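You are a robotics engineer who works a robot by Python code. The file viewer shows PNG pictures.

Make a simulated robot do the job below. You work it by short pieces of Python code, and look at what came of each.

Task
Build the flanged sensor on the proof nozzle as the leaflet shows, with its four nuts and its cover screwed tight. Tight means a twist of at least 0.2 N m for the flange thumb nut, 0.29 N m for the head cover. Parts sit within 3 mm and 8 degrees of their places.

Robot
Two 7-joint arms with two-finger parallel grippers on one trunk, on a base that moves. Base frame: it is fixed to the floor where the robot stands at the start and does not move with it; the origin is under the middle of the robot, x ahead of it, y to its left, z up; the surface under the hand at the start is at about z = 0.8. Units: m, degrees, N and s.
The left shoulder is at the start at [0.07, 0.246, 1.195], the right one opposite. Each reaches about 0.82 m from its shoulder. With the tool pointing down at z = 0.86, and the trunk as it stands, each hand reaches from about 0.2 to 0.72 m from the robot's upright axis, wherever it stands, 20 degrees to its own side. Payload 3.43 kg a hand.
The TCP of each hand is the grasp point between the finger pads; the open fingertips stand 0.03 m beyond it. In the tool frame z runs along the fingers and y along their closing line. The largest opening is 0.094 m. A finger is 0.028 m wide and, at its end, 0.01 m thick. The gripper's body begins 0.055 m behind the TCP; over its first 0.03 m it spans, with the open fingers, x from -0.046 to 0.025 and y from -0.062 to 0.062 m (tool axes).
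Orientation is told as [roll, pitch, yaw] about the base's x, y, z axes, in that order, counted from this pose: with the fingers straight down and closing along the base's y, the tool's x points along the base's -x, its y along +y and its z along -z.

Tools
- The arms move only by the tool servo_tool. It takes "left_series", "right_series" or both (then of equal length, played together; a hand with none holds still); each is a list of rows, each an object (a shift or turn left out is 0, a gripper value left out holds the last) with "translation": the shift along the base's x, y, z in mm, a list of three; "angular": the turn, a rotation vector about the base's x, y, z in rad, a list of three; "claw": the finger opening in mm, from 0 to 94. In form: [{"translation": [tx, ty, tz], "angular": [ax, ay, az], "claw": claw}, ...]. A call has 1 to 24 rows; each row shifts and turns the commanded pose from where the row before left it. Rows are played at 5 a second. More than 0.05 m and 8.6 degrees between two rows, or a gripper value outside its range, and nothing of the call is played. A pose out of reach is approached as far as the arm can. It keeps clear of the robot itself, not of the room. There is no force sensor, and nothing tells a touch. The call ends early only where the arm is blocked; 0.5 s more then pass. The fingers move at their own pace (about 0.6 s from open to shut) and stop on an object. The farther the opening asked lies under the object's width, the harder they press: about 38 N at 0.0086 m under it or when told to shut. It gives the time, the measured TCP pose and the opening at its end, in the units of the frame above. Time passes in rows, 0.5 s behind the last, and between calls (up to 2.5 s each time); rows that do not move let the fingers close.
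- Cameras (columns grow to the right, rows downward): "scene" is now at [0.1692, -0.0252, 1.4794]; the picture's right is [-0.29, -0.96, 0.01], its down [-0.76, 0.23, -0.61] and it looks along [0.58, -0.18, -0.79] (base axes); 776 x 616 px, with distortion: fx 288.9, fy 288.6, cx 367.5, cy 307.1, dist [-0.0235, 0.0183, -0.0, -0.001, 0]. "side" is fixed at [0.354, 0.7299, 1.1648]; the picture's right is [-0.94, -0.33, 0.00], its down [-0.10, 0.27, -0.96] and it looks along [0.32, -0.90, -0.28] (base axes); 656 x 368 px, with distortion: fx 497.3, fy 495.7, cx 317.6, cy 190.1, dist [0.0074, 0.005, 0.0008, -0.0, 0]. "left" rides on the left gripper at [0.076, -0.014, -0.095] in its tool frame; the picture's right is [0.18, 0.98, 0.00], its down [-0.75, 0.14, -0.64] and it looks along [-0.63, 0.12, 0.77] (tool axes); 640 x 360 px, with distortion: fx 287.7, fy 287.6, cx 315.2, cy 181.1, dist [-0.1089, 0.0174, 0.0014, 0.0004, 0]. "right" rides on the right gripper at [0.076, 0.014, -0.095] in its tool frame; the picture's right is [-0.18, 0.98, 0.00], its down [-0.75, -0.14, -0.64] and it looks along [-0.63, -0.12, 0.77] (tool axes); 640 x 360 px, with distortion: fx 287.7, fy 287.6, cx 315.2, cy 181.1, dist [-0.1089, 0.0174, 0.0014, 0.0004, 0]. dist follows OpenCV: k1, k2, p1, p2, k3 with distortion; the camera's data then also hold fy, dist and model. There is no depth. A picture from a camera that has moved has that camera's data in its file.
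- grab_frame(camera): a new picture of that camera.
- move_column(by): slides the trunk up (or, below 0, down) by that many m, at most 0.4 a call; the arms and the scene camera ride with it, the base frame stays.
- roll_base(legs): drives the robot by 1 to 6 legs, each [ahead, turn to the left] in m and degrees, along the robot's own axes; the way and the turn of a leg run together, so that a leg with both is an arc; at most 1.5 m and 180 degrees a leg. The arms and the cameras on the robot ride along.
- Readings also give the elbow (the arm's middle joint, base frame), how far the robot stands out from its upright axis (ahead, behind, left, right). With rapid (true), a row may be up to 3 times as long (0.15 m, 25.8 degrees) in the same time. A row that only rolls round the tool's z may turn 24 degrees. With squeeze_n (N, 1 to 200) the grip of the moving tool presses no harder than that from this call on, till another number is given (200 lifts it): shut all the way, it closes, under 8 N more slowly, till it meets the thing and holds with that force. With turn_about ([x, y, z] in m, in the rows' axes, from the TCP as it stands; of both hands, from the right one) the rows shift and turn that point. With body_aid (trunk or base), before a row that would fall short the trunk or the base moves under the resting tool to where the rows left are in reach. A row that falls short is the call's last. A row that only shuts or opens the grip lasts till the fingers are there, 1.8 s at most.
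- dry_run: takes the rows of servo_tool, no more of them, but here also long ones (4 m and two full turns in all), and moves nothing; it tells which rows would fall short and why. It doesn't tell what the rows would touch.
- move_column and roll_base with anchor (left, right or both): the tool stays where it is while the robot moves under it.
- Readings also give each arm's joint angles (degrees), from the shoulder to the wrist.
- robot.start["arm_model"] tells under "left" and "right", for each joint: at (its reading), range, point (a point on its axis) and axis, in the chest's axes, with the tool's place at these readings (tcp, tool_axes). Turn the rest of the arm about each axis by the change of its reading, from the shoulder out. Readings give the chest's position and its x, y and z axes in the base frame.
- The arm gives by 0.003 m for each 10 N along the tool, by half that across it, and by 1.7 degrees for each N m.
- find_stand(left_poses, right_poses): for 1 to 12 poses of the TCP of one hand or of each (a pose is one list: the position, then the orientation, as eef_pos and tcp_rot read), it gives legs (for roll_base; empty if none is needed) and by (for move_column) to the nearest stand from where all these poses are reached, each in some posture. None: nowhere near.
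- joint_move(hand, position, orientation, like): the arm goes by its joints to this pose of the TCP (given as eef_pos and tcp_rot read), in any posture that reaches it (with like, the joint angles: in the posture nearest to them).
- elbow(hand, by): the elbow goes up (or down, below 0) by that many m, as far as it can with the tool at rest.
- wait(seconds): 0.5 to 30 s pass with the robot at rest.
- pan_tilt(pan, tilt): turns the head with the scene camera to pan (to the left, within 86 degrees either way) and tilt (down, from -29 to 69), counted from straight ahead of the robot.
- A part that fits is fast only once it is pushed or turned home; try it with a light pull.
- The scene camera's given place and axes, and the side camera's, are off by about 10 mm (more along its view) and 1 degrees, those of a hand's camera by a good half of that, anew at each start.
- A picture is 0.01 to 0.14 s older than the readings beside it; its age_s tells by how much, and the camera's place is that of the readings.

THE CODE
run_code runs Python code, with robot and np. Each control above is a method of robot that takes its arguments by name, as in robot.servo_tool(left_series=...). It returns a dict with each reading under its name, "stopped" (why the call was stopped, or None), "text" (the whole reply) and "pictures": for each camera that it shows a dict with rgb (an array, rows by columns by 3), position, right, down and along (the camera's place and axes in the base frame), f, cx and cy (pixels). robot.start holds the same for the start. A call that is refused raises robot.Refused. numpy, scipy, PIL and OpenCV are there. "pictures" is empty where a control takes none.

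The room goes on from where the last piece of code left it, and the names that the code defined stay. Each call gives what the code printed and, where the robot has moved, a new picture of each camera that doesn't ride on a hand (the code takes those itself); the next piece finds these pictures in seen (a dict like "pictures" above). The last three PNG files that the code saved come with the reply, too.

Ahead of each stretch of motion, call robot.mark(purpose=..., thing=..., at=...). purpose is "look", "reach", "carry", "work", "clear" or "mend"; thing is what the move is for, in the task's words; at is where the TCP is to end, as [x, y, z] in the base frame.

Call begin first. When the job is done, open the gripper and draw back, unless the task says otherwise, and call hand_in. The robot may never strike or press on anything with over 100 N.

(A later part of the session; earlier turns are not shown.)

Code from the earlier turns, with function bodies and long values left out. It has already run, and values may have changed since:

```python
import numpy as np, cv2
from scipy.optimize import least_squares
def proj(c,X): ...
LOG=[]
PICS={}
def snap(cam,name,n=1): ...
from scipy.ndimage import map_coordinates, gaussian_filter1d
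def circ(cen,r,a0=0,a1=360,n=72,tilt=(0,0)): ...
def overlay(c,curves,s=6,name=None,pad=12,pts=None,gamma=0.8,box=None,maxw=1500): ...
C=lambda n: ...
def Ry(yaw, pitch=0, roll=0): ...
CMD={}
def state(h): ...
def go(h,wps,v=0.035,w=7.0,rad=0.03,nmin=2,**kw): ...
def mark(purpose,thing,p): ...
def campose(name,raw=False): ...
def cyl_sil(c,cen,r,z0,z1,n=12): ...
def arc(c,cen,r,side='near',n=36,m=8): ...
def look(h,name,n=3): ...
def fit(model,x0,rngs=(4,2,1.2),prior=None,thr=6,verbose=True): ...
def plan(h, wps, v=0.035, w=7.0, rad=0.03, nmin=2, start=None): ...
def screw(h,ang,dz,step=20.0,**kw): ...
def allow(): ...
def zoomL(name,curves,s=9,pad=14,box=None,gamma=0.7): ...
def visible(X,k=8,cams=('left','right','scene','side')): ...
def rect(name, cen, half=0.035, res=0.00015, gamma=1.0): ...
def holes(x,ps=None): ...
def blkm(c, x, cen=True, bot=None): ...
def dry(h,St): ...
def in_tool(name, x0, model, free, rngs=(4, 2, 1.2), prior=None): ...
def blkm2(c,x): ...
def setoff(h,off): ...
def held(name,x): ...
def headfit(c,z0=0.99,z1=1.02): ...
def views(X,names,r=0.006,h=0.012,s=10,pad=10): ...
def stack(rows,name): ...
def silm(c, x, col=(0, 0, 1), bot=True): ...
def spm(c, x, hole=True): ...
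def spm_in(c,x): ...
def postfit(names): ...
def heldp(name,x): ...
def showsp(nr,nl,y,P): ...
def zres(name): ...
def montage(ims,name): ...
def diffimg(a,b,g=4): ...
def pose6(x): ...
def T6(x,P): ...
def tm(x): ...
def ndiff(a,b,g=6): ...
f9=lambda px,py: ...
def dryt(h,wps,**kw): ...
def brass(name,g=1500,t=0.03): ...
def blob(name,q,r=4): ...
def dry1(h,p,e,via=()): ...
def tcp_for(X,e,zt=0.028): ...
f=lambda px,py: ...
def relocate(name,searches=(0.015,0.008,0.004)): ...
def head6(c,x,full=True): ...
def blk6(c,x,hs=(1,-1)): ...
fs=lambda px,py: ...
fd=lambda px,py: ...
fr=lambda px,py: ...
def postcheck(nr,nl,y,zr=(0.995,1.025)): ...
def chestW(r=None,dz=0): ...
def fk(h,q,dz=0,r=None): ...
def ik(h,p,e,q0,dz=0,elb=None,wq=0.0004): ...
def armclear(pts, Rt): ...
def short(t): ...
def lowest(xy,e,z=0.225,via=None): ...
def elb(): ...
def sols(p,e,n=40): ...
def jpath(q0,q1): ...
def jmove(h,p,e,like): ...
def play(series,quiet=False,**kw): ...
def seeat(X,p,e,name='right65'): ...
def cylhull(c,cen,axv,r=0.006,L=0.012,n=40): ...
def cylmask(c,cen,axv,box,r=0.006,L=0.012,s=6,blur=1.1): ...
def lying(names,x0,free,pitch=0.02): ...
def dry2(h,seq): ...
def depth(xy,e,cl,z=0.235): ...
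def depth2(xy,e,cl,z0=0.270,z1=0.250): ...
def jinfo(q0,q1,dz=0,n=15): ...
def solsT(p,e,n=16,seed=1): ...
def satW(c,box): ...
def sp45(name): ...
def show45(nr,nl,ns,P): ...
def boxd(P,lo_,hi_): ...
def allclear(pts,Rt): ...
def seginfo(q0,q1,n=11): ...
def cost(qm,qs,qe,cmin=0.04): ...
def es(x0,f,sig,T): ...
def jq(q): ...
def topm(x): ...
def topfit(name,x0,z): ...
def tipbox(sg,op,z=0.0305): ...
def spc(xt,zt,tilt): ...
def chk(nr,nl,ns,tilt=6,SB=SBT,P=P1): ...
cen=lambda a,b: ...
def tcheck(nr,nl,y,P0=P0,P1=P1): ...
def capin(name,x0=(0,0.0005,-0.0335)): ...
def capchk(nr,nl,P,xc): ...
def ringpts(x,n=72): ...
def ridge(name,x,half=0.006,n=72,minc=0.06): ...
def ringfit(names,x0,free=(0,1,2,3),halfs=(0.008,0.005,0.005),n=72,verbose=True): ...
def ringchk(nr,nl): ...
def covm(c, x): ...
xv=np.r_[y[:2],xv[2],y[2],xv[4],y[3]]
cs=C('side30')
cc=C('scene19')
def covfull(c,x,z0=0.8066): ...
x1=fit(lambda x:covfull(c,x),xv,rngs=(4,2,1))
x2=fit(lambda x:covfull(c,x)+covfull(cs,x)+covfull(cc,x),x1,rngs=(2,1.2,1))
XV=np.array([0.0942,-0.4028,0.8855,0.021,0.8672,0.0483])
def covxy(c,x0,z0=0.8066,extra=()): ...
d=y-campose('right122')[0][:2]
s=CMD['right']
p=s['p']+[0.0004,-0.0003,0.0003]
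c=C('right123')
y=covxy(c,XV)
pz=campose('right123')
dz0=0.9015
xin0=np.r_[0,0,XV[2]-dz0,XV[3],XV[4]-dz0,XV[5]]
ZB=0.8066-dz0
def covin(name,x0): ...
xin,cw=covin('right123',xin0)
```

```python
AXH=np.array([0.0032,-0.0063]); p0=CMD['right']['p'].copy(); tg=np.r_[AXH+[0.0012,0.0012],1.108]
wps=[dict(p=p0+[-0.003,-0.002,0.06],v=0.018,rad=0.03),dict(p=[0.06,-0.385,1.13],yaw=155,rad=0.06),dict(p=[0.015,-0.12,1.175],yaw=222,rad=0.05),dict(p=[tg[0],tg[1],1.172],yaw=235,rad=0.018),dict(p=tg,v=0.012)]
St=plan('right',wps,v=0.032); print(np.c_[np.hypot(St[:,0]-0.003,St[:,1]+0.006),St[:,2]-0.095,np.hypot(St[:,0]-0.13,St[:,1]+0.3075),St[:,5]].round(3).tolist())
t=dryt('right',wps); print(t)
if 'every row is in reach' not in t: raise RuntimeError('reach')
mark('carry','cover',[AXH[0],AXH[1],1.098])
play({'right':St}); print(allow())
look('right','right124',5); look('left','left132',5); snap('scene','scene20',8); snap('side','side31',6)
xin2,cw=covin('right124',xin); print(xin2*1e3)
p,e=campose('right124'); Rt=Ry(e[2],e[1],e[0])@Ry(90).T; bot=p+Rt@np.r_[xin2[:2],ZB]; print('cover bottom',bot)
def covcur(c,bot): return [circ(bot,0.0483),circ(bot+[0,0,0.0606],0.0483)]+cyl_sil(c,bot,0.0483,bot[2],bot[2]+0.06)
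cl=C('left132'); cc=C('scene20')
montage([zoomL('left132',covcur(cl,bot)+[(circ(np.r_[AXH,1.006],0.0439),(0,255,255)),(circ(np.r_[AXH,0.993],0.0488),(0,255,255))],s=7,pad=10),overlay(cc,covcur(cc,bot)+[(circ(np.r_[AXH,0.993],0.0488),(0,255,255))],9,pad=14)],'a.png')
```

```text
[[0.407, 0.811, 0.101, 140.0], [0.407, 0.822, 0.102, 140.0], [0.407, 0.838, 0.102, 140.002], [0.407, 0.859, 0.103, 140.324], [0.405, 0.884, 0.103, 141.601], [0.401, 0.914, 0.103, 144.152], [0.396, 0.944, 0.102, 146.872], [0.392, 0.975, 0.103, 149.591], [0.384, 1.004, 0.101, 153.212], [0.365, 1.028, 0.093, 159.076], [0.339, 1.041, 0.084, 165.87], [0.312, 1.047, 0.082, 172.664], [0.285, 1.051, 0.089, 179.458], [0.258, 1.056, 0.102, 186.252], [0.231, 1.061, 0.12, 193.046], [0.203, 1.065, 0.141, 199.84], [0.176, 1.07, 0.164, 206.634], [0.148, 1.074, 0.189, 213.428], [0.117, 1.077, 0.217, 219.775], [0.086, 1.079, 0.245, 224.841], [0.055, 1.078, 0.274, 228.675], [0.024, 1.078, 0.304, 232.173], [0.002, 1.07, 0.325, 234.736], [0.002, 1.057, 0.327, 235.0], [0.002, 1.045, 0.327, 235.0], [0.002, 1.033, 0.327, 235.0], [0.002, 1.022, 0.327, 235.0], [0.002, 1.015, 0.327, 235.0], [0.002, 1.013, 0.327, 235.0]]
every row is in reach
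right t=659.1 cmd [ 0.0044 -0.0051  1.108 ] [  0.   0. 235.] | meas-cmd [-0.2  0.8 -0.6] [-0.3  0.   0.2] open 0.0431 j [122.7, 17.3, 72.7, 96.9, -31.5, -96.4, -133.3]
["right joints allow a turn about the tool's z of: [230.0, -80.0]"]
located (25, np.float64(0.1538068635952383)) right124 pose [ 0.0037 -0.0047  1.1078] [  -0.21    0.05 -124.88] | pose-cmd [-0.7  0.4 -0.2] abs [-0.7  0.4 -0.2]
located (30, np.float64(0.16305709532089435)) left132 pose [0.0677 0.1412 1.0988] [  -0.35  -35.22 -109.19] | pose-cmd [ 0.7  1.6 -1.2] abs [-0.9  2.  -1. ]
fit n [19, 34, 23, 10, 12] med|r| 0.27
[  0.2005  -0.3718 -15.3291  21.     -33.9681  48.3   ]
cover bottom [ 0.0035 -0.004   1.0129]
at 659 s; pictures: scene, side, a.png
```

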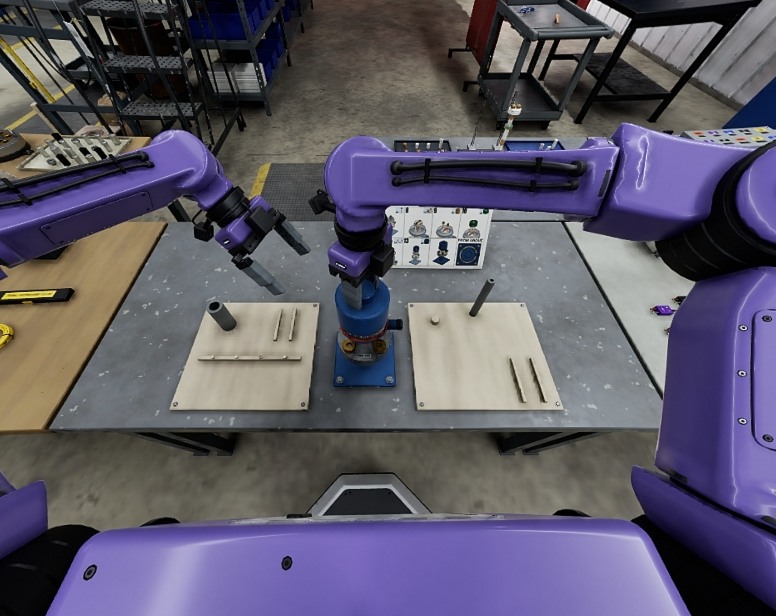

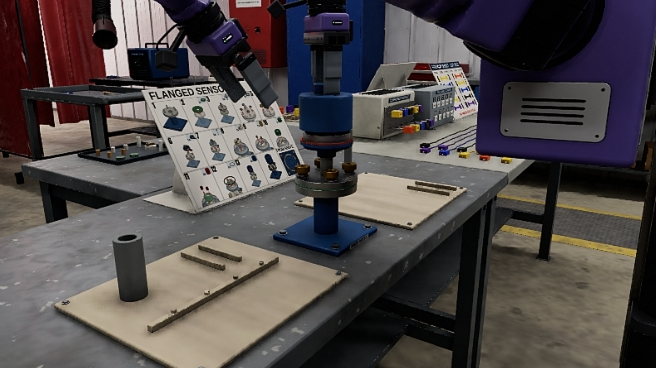

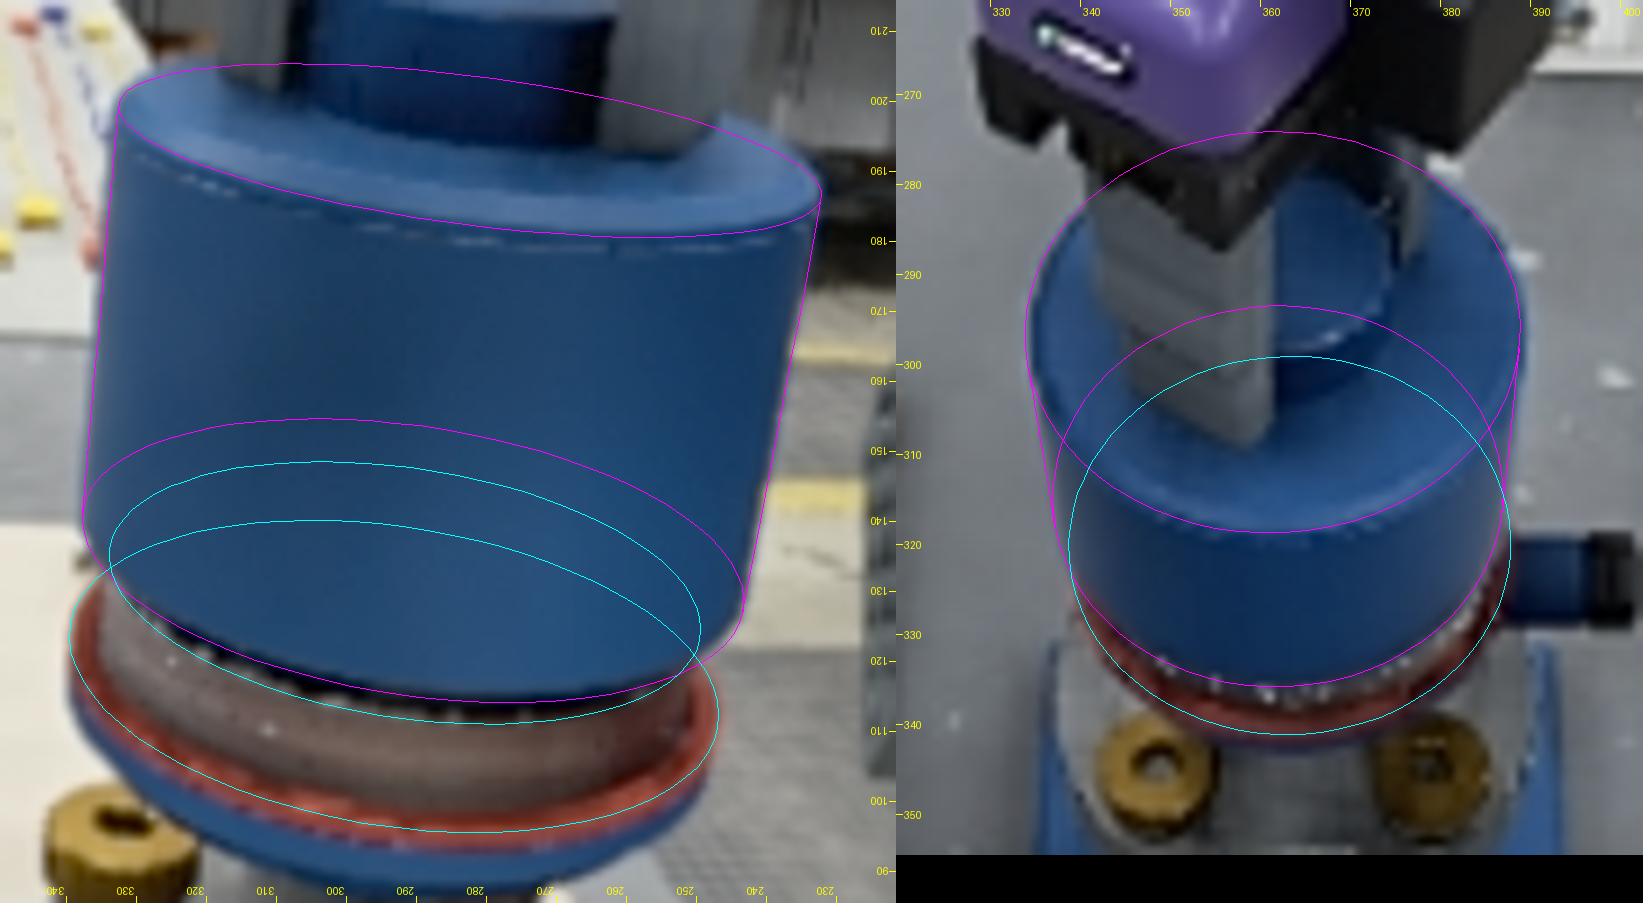

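```python
def covW(c,x):  # u,v,zbottom
    o=[(c,k,{}) for k in cyl_sil(c,x[:2],0.0483,x[2]+0.004,x[2]+0.055)]
    return o+[(c,arc(c,x[:3],0.0483,'near',n=30),{})]
cl=C('left132'); cc=C('scene20'); cs=C('side31')
print('left  ',fit(lambda y:covW(cl,[y[0],bot[1],y[1]]),[bot[0],bot[2]],rngs=(2,1.2,1)))
print('scene ',fit(lambda y:covW(cc,[bot[0],y[0],bot[2]])[:2],[bot[1]],rngs=(2,1.2,1)))
c19=C('scene19'); print('scene rim',fit(lambda y:[(c19,circ([y[0],y[1],1.006],0.0439),dict(pol=-1)),(c19,circ([y[0],y[1],1.006],0.0399),dict(pol=1))],AXH,rngs=(2,1.2,1)))
g=lambda n:cv2.cvtColor(PICS[n]['rgbf'].astype(np.float32),cv2.COLOR_RGB2GRAY)[345:420,320:420]
print('shift',cv2.phaseCorrelate(g('scene19'),g('scene20')),proj(cc,[0,0,0.85])-proj(c19,[0,0,0.85]))
P_=np.array([0.0044,-0.007,1.098])
seq=[(P_,(0,0,235),0)]+[(P_,(0,0,y_),0) for y_ in np.arange(215,-130,-20)]
print(dry2('right',seq)[:400])
for L_ in LOG:
    if 130<L_['time']<200 and 'cmd' in L_:
        a=[l for l in L_['text'].split('\n') if 'left joints allow' in l]
        if a: print(round(L_['time']),round(float(L_['cmd']['left']['e'][2])),L_['left_joint angles'][6],a[0][-18:],end=' | ')
```

```text
fit n [12, 10, 28] med|r| 0.18
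left   [0.004  1.0139]
fit n [12, 12] med|r| 0.14
scene  [-0.005]
fit n [70, 72] med|r| 0.13
scene rim [ 0.0032 -0.0068]
shift ((0.12295576700257982, 0.6098556903828012), 0.8865082313537598) [[0.0472 0.1453]]
every row is in reach
132 85 147.0 z of: [360.0, 0.0] | 135 -55 35.2 f: [230.0, -150.0] | 136 -126 -27.4 f: [150.0, -220.0] | 138 -197 -92.9 of: [80.0, -290.0] | 140 -268 -159.0 of: [10.0, -360.0] | 140 -268 -159.1 of: [10.0, -360.0] | 141 -275 -165.7 of: [10.0, -360.0] | 142 -275 -166.3 of: [10.0, -360.0] | 146 -185 -80.0 f: [120.0, -340.0] | 150 -90 -5.0 f: [160.0, -180.0] | 150 -90 -5.4 f: [160.0, -180.0] | 151 -90 -5.2 f: [160.0, -180.0] | 154 3 98.5 f: [310.0, -160.0] | 158 85 164.2 of: [360.0, -40.0] | 160 85 154.9 of: [360.0, -40.0] | 164 -272 -155.2 of: [20.0, -360.0] | 169 108 163.8 of: [360.0, -10.0] | 174 -272 -156.6 of: [20.0, -360.0] | 179 108 158.8 of: [360.0, -10.0] | 184 -272 -157.7 of: [20.0, -360.0] | 190 108 155.3 z of: [360.0, 0.0] | 194 -264 -150.4 of: [20.0, -360.0] | 196 -278 -164.1 of: [10.0, -360.0] | 197 -278 -164.1 of: [10.0, -360.0] | 199 -240 -129.2 of: [50.0, -350.0] |
at 659 s; pictures: scene, side
```

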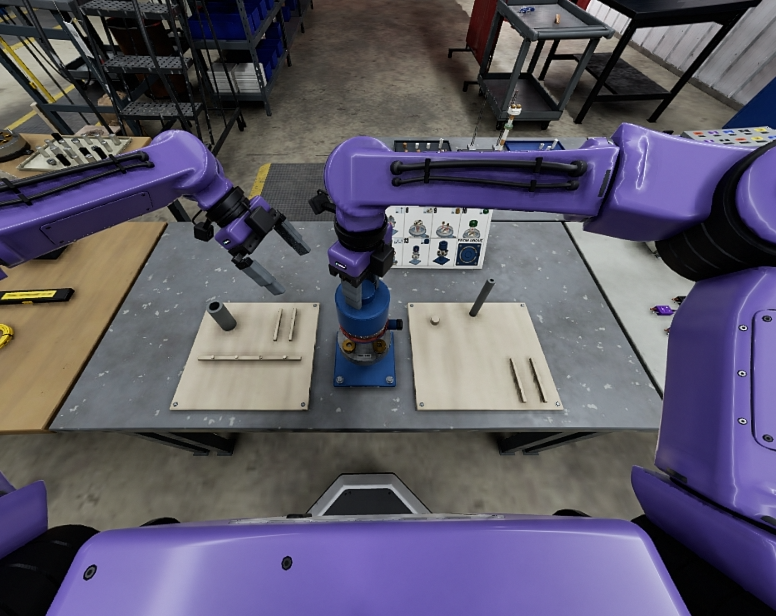

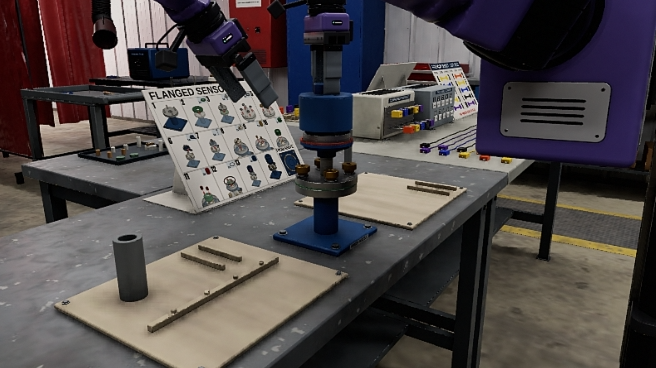

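```python
go('right',[dict(d=[-0.0005,-0.0020,-0.005])],v=0.003)
def covchk(tag,show=True):
    look('right','right'+tag,4); look('left','left'+tag,4); snap('scene','scene'+tag,6)
    xi_,cw=in_tool('right'+tag,xin,lambda c,x:[m for i,m in enumerate(covfull(c,x,ZB+x[4]-xin0[4])) if i!=1],[0,1,2,4],rngs=(3,1.5,1))
    p,e=campose('right'+tag); Rt=Ry(e[2],e[1],e[0])@Ry(90).T; b=p+Rt@np.r_[xi_[:2],ZB+xi_[4]-xin0[4]]
    cl=C('left'+tag); cc=C('scene'+tag)
    sv=fit(lambda y:covW(cc,[b[0],y[0],b[2]])[:2],[b[1]],rngs=(2,1.2,1),verbose=False)[0]+0.0005
    lu=fit(lambda y:covW(cl,[y[0],0.5*(b[1]+sv),y[1]]),[b[0],b[2]],rngs=(2,1.2,1),verbose=False)
    print('in tool',(xi_[[0,1,2,4]]*1e3).round(1),'| bottom(right)',b.round(4),'| scene v %.4f'%sv,'| left u,z',lu.round(4))
    if show: montage([zoomL('left'+tag,covcur(cl,b)[:1]+covcur(cl,b)[2:]+[(circ(np.r_[AXH,0.993],0.0488),(0,255,255))],s=7,pad=14),overlay(cc,covcur(cc,b)[2:]+[(circ(np.r_[AXH,0.993],0.0488),(0,255,255))],9,pad=20)],'a.png')
    return b,sv,lu
covchk('C1')
```

```text
right t=660.3 cmd [ 0.0039 -0.0071  1.103 ] [  0.   0. 235.] | meas-cmd [-2.  -0.7 -0.4] [-0.3  0.   0.2] open 0.0431 j [122.5, 17.8, 72.4, 97.7, -32.2, -95.7, -133.4]
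located (26, np.float64(0.12987779040398564)) rightC1 pose [ 0.0024 -0.0068  1.1023] [  -0.15   -0.   -124.9 ] | pose-cmd [-1.5  0.3 -0.7] abs [-1.5  0.3 -0.7]
located (30, np.float64(0.1699536698306473)) leftC1 pose [0.0677 0.1412 1.0987] [  -0.36  -35.22 -109.19] | pose-cmd [ 0.6  1.5 -1.3] abs [-1.   1.9 -1.1]
fit n [17, 33, 30, 9, 12] med|r| 0.21
in tool [  0.2  -0.7 -14.5 -33.7] | bottom(right) [ 0.0024 -0.006   1.008 ] | scene v -0.0073 | left u,z [0.0027 1.0086]
at 660 s; pictures: scene, side, a.png
```

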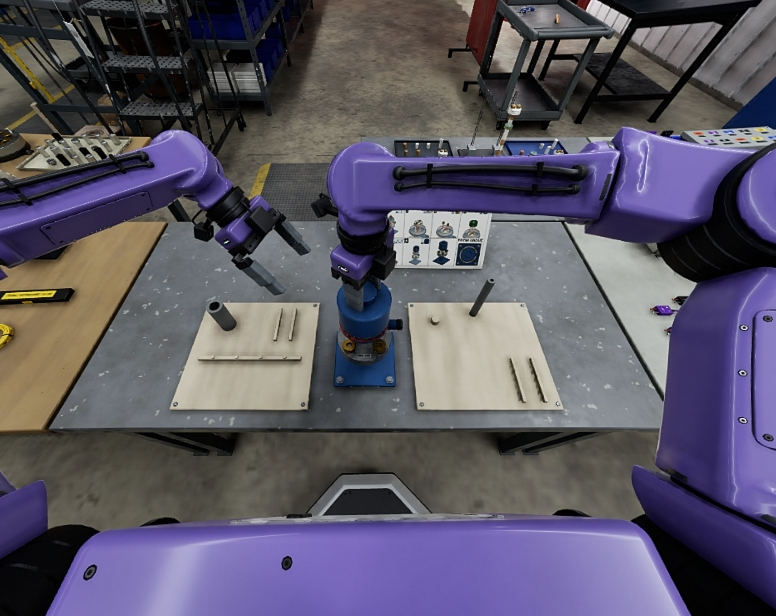

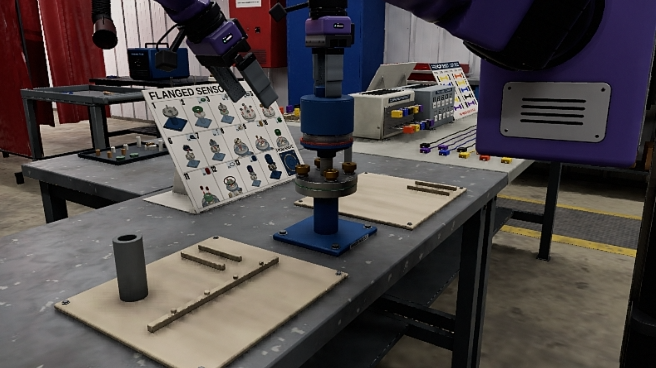

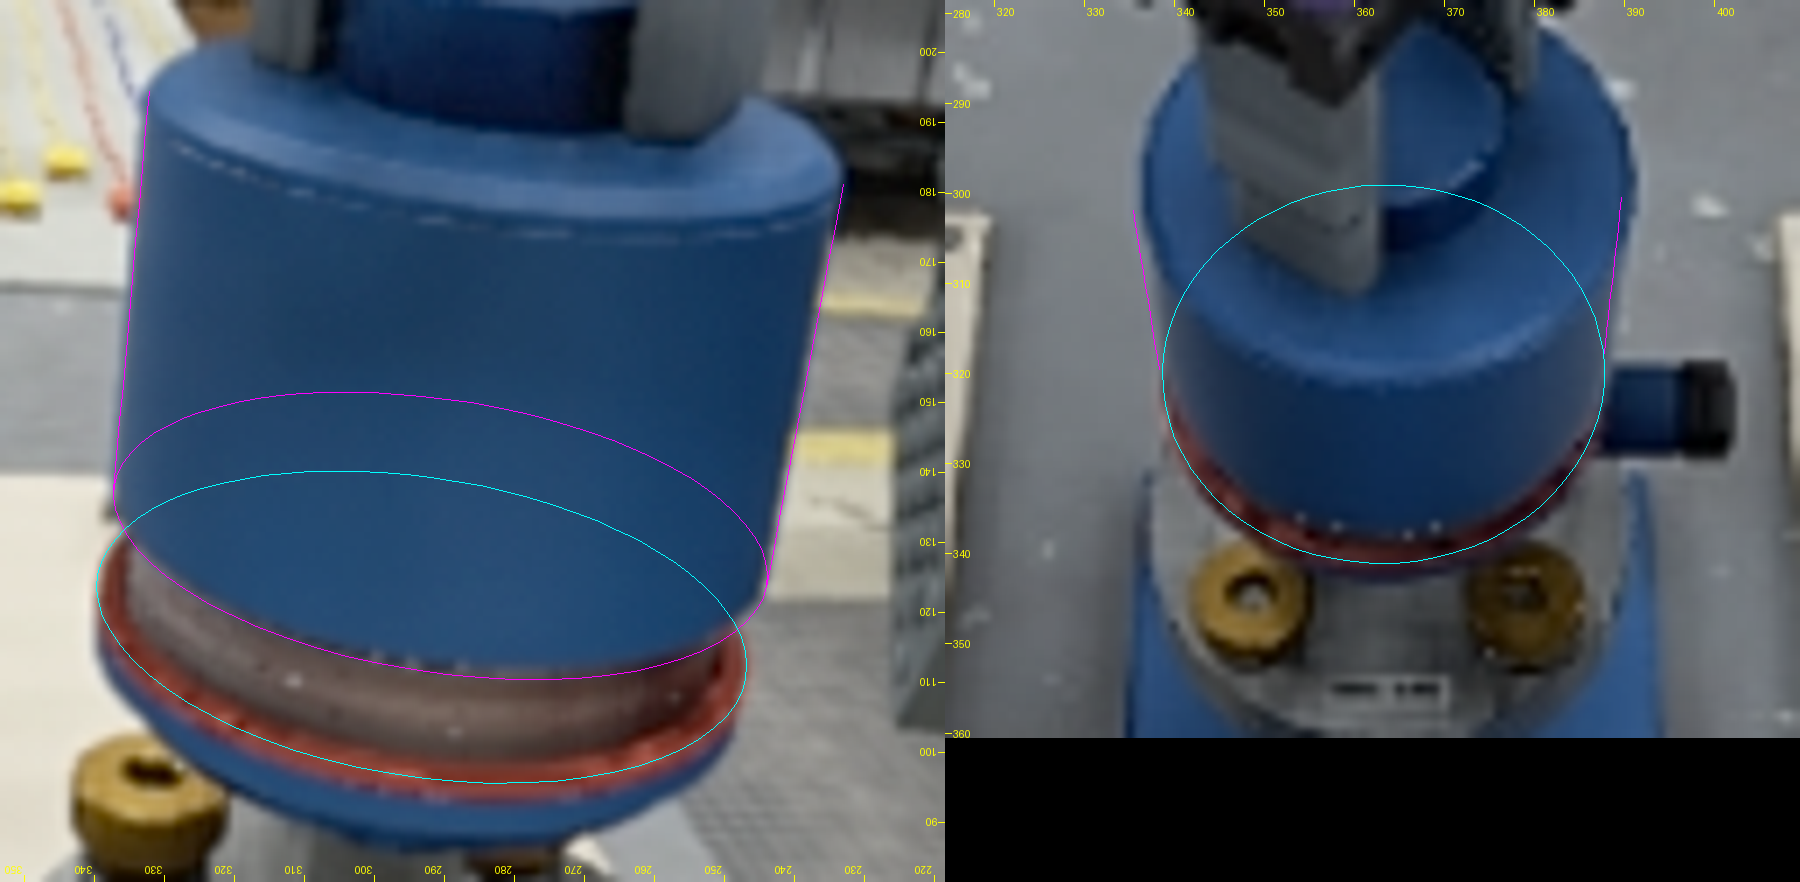

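```python
go('right',[dict(d=[0.0005,0.0002,-0.0015],v=0.002,rad=0.0005),dict(d=[0,0,-0.005],v=0.002)])
covchk('C2')
```

```text
right t=661.6 cmd [ 0.0044 -0.0069  1.0965] [  0.   0. 235.] | meas-cmd [-0.2 -1.5  0.2] [-0.3  0.   0.2] open 0.0431 j [122.0, 17.8, 72.0, 97.8, -33.0, -95.1, -133.6]
located (25, np.float64(0.12784210089862397)) rightC2 pose [ 0.0032 -0.0072  1.0969] [  -0.2    -0.01 -124.9 ] | pose-cmd [-1.2 -0.3  0.4] abs [-1.2 -0.3  0.4]
located (30, np.float64(0.1625714415921377)) leftC2 pose [0.0676 0.1413 1.0988] [  -0.35  -35.21 -109.2 ] | pose-cmd [ 0.6  1.7 -1.2] abs [-1.   2.1 -1. ]
fit n [20, 33, 30, 8, 12] med|r| 0.21
in tool [  0.3  -0.7 -14.1 -33.9] | bottom(right) [ 0.0031 -0.0063  1.0023] | scene v -0.0073 | left u,z [0.0036 1.003 ]
at 662 s; pictures: scene, side, a.png
```

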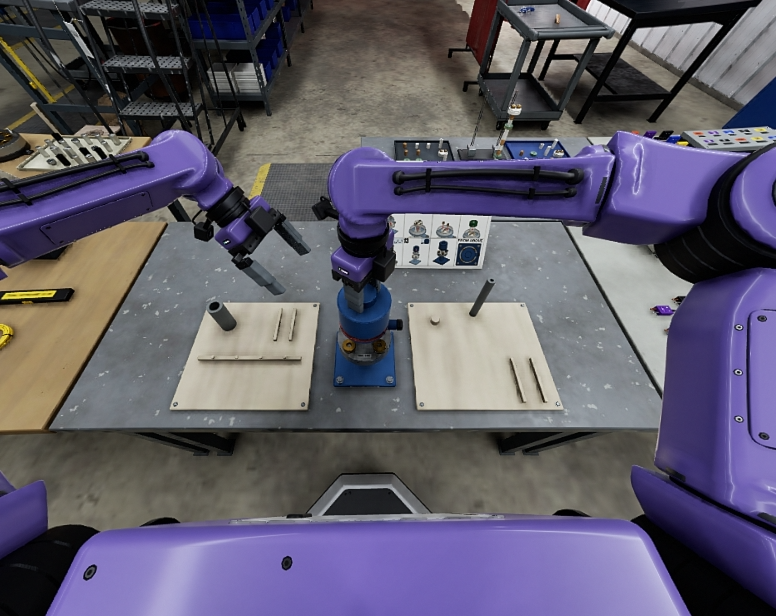

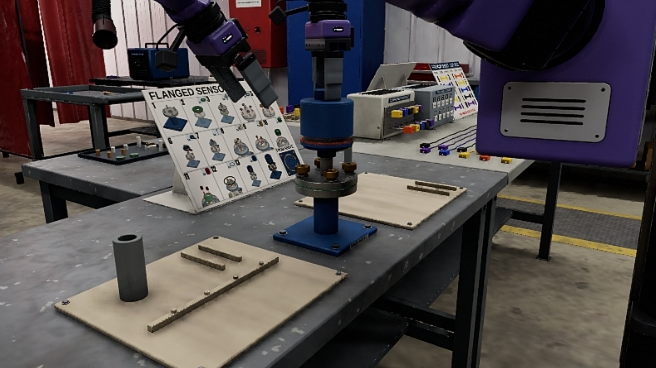

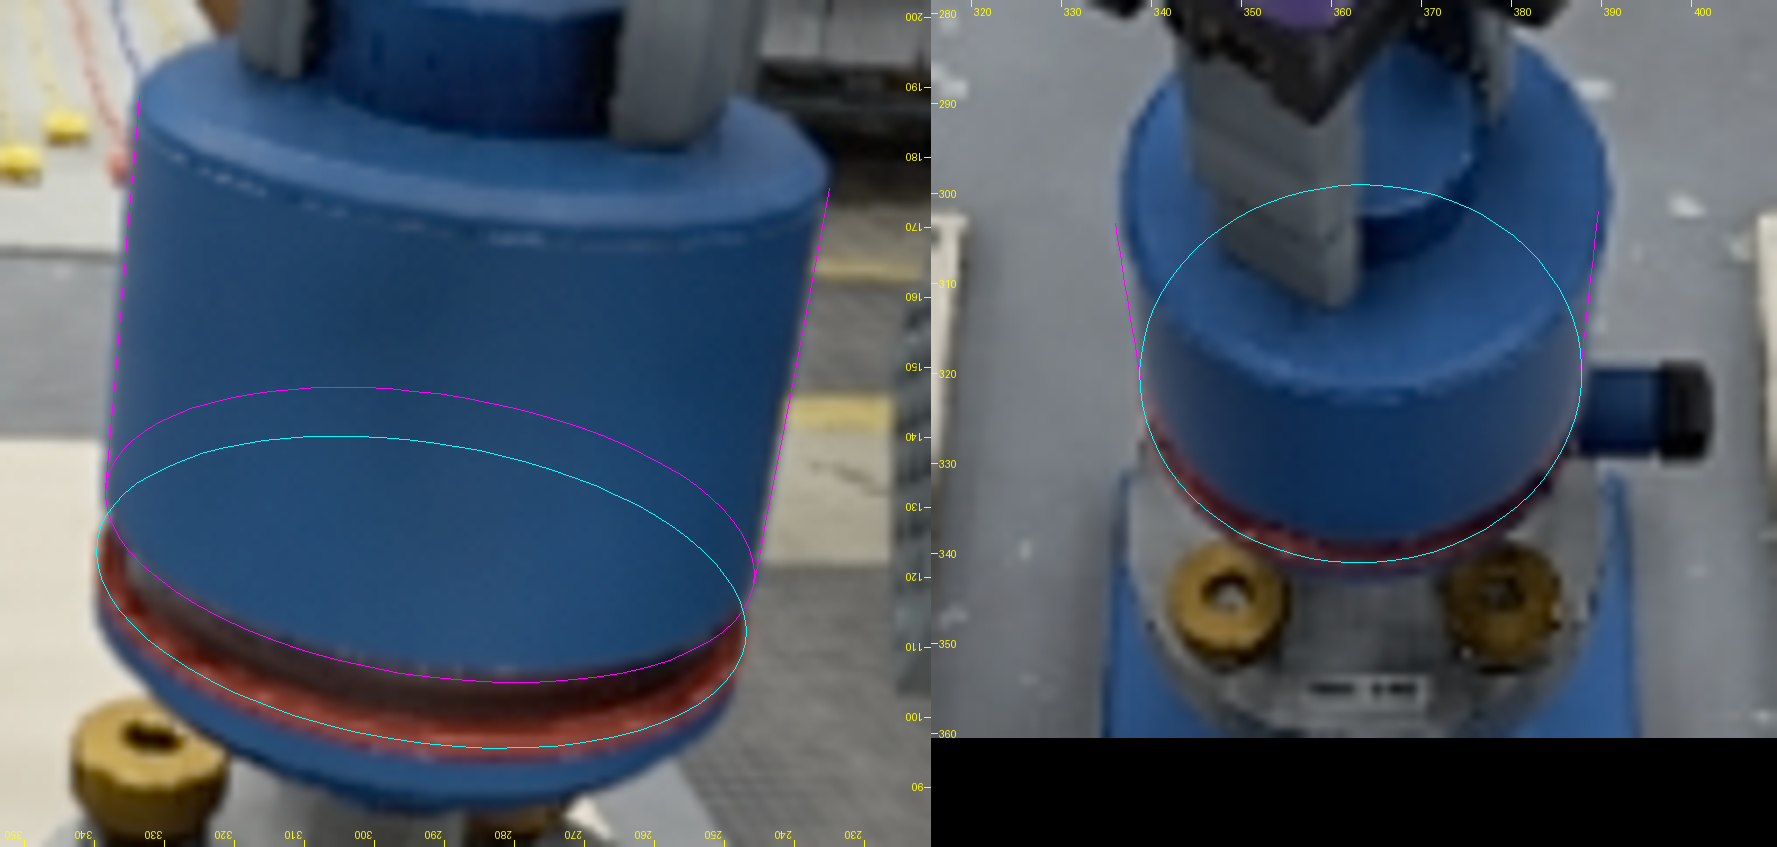

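```python
go('right',[dict(d=[0,0.0002,-0.002],v=0.002)])
covchk('C3')
```

```text
right t=662.4 cmd [ 0.0044 -0.0067  1.0945] [  0.   0. 235.] | meas-cmd [-0.3 -1.8  2.2] [-0.3  0.   0.2] open 0.0431 j [121.9, 17.8, 72.0, 97.8, -33.1, -95.0, -133.7]
located (26, np.float64(0.12515140193364416)) rightC3 pose [ 0.0031 -0.0072  1.0968] [  -0.17    0.02 -124.89] | pose-cmd [-1.3 -0.5  2.3] abs [-1.3 -0.5  2.3]
located (29, np.float64(0.14191043607679973)) leftC3 pose [0.0668 0.1413 1.0984] [  -0.24  -35.24 -109.25] | pose-cmd [-0.2  1.7 -1.6] abs [-1.8  2.1 -1.4]
fit n [17, 33, 27, 8, 12] med|r| 0.19
in tool [  0.3  -0.7 -14.4 -34. ] | bottom(right) [ 0.0031 -0.0063  1.0022] | scene v -0.0072 | left u,z [0.0034 1.0025]
at 662 s; pictures: scene, side, a.png
```

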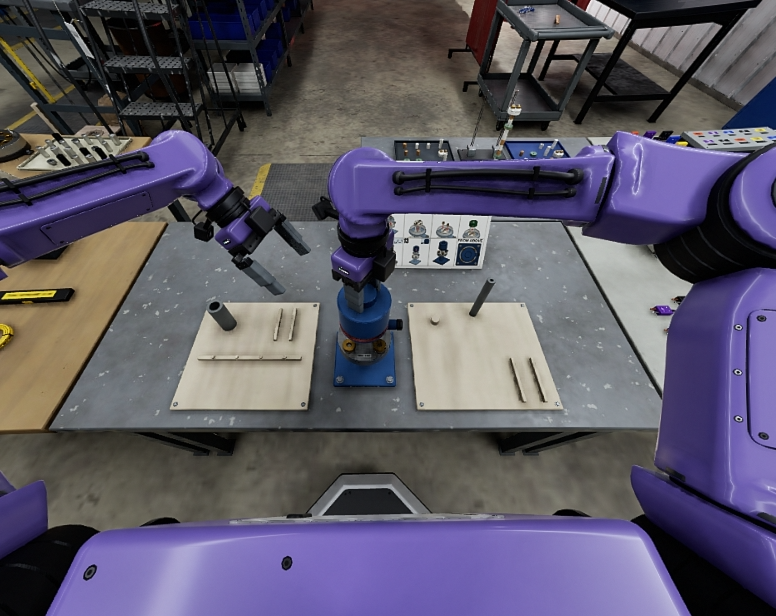

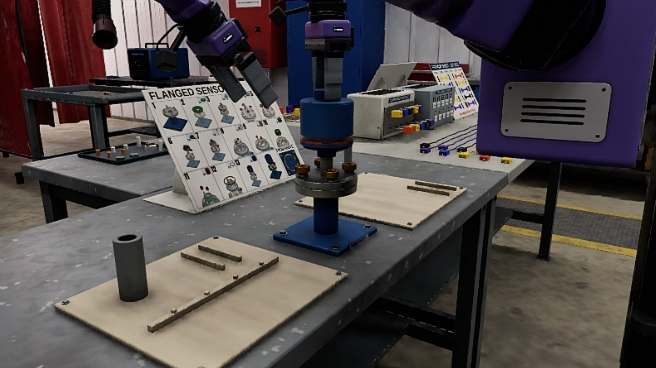

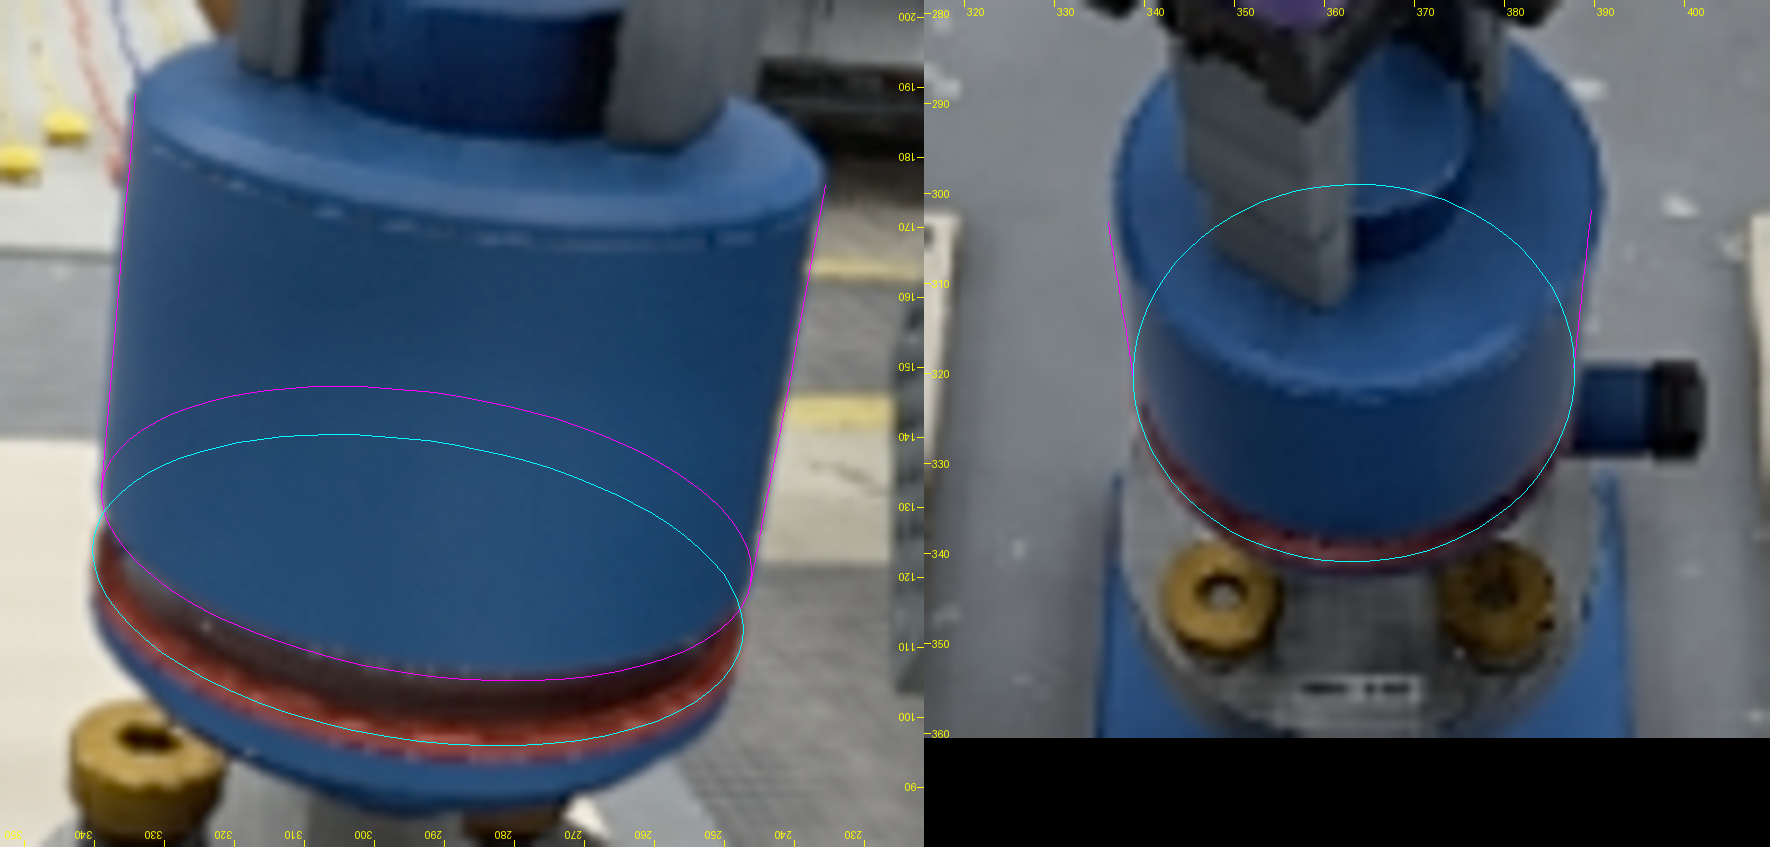

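```python
from scipy.ndimage import shift as ndshift
def pshift(n0,n1,box):
    x0,y0,x1,y1=box; A=PICS[n0]['rgbf'][y0:y1,x0:x1].astype(float); Bf=PICS[n1]['rgbf'].astype(float); Y,X=np.mgrid[y0:y1,x0:x1]
    def res(d):
        Bp=np.stack([map_coordinates(Bf[y0-8:y1+8,x0-8:x1+8,k],[Y-y0+8+d[1],X-x0+8+d[0]],order=3) for k in range(3)],-1); a=A-A.mean((0,1)); b=Bp-Bp.mean((0,1)); return (a/a.std()-b/b.std()).ravel()
    return least_squares(res,[0.01,0.01],diff_step=None,x_scale=0.1,jac='3-point').x
def cond(n1,n0='sceneC3'):
    dc=pshift(n0,n1,(391,316,406,332)); ds=0.5*(pshift(n0,n1,(340,345,355,355))+pshift(n0,n1,(371,345,387,355))); d=dc-ds
    c=C(n0); k=(proj(c,[0.003-0.001,-0.080,0.977])-proj(c,[0.003,-0.080,0.977]))[0][1]
    print('conduit shift px',d.round(2),'-> clockwise turn %.2f deg'%np.degrees(d[1]/k*0.001/0.072))
cond('sceneC1'); cond('scene19')
mark('work','cover',[AXH[0],AXH[1],1.090])
screw('right',-90,-0.0005,step=15.0,squeeze_n=20); state('right')
covchk('C4'); cond('sceneC4')
```

```text
conduit shift px [ 0.04 -0.21] -> clockwise turn -0.40 deg
conduit shift px [0.47 0.12] -> clockwise turn 0.22 deg
right t=664.3 cmd [ 0.0044 -0.0067  1.094 ] [  0.   0. 145.] | meas-cmd [-1.2 -0.3  3. ] [-0.1 -0.6  0.4] open 0.0432 j [139.5, 8.9, 53.4, 97.7, -18.8, -78.1, -61.6]
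located (20, np.float64(0.1517372338032137)) rightC4 pose [ 0.0029 -0.007   1.0967] [ -0.06  -0.29 145.66] | pose-cmd [-1.5 -0.3  2.7] abs [-1.5 -0.3  2.7]
located (30, np.float64(0.13187811062387583)) leftC4 pose [0.0667 0.1416 1.0984] [  -0.24  -35.26 -109.27] | pose-cmd [-0.3  2.  -1.6] abs [-1.9  2.4 -1.4]
fit n [15, 32, 22, 8, 10] med|r| 0.19
in tool [ -0.2  -0.3 -15.4 -34.1] | bottom(right) [ 0.0026 -0.007   1.002 ] | scene v -0.0065 | left u,z [0.0028 1.0013]
conduit shift px [ 0.34 -0.11] -> clockwise turn -0.21 deg
at 664 s; pictures: scene, side, a.png
```

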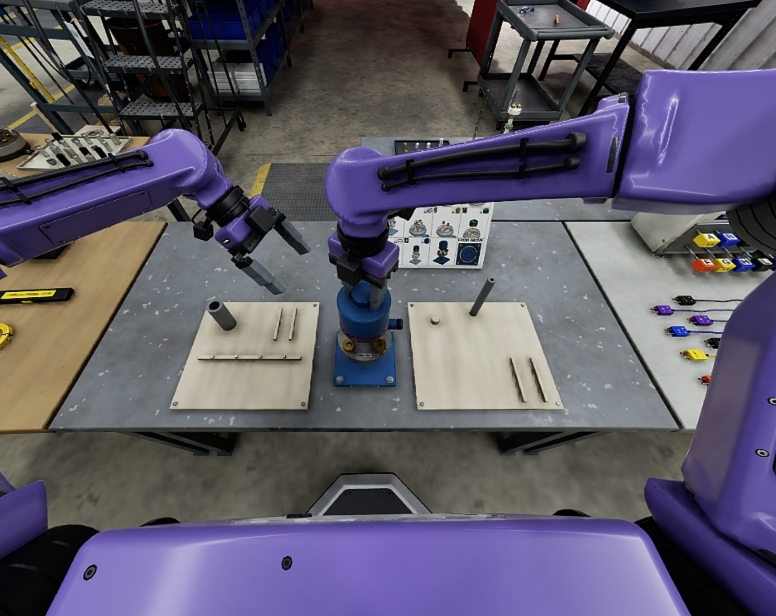

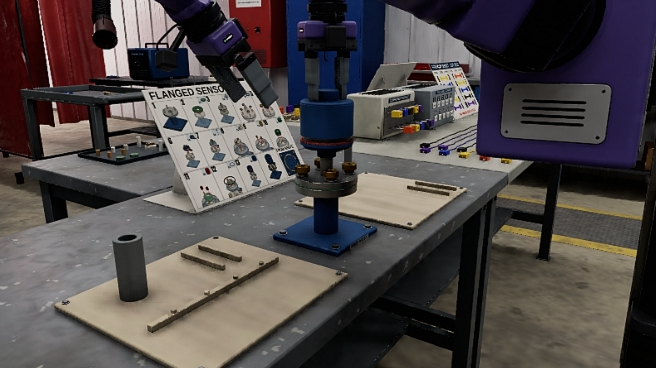

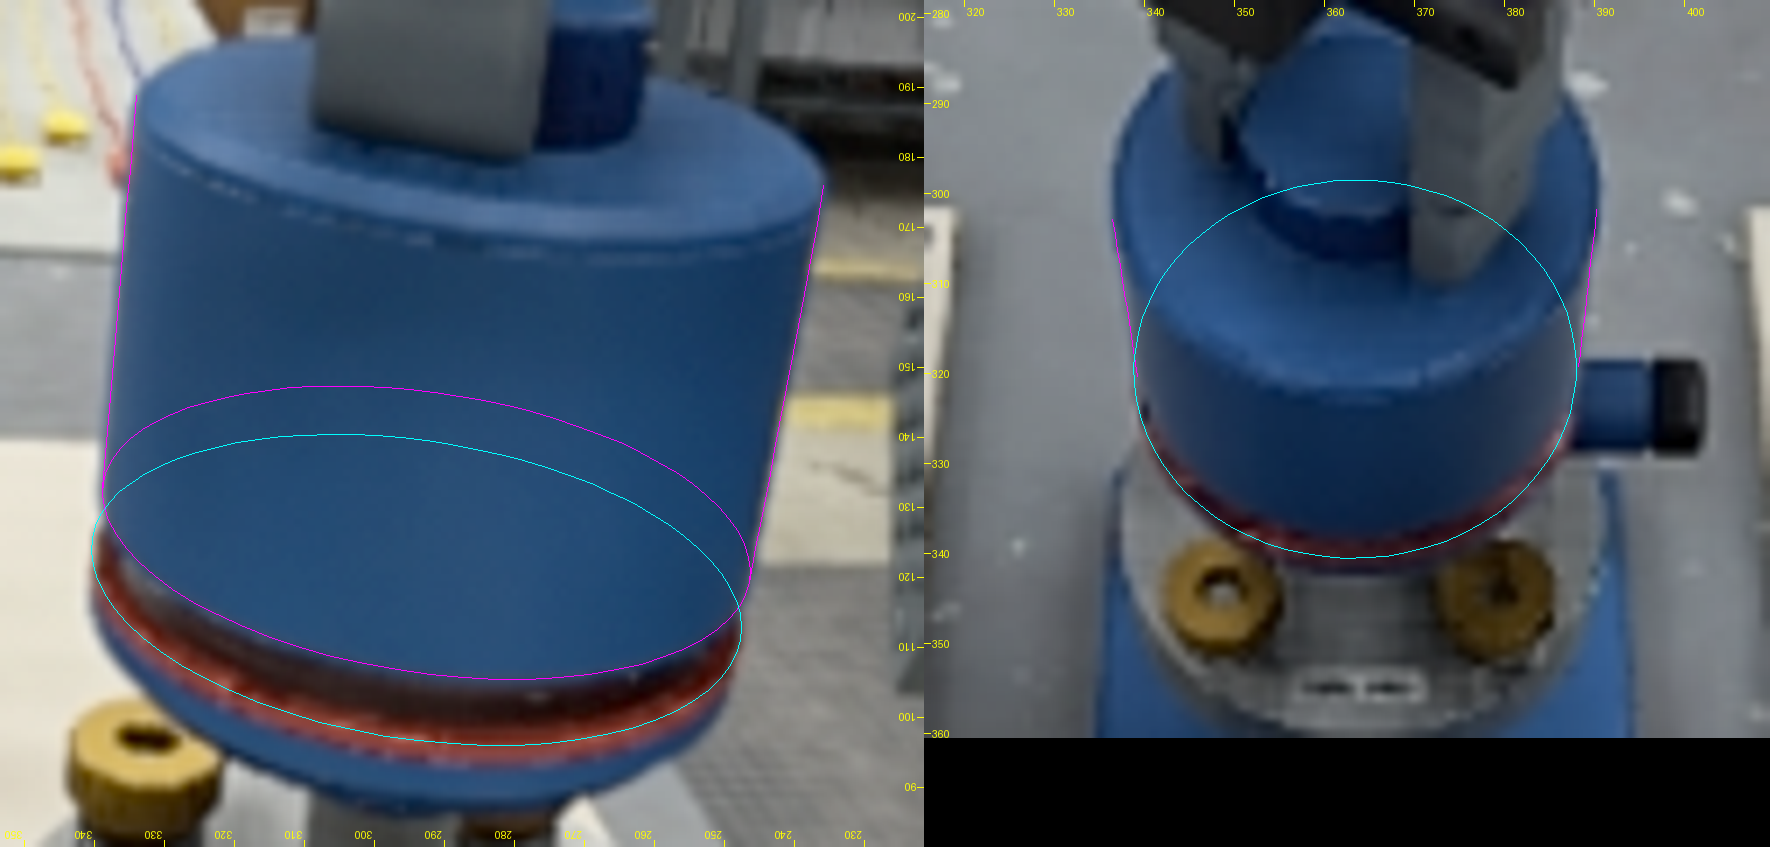

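```python
screw('right',-145,-0.0006,step=18.0); state('right'); print(allow())
covchk('C5'); cond('sceneC5')
```

```text
right t=666.8 cmd [ 0.0044 -0.0067  1.0934] [0. 0. 0.] | meas-cmd [-1.4 -0.6  1.5] [0.3 0.2 0. ] open 0.0432 j [156.0, -8.3, 35.0, 98.0, 9.0, -66.5, 58.5]
["right joints allow a turn about the tool's z of: [40.0, -310.0]"]
located (32, np.float64(0.13842938455071985)) rightC5 pose [ 0.0032 -0.006   1.0948] [0.24 0.17 0.15] | pose-cmd [-1.2  0.7  1.4] abs [-1.2  0.7  1.4]
located (22, np.float64(0.10672842034648203)) leftC5 pose [0.0668 0.142  1.0982] [  -0.21  -35.31 -109.25] | pose-cmd [-0.2  2.3 -1.8] abs [-1.8  2.7 -1.6]
fit n [31, 18, 25, 2, 3] med|r| 0.36
in tool [ -0.3  -2.1 -11.7 -32.1] | bottom(right) [ 0.0008 -0.0054  1.0021] | scene v -0.0068 | left u,z [0.0032 1.0001]
conduit shift px [ 0.11 -0.09] -> clockwise turn -0.17 deg
at 667 s; pictures: scene, side, a.png
```

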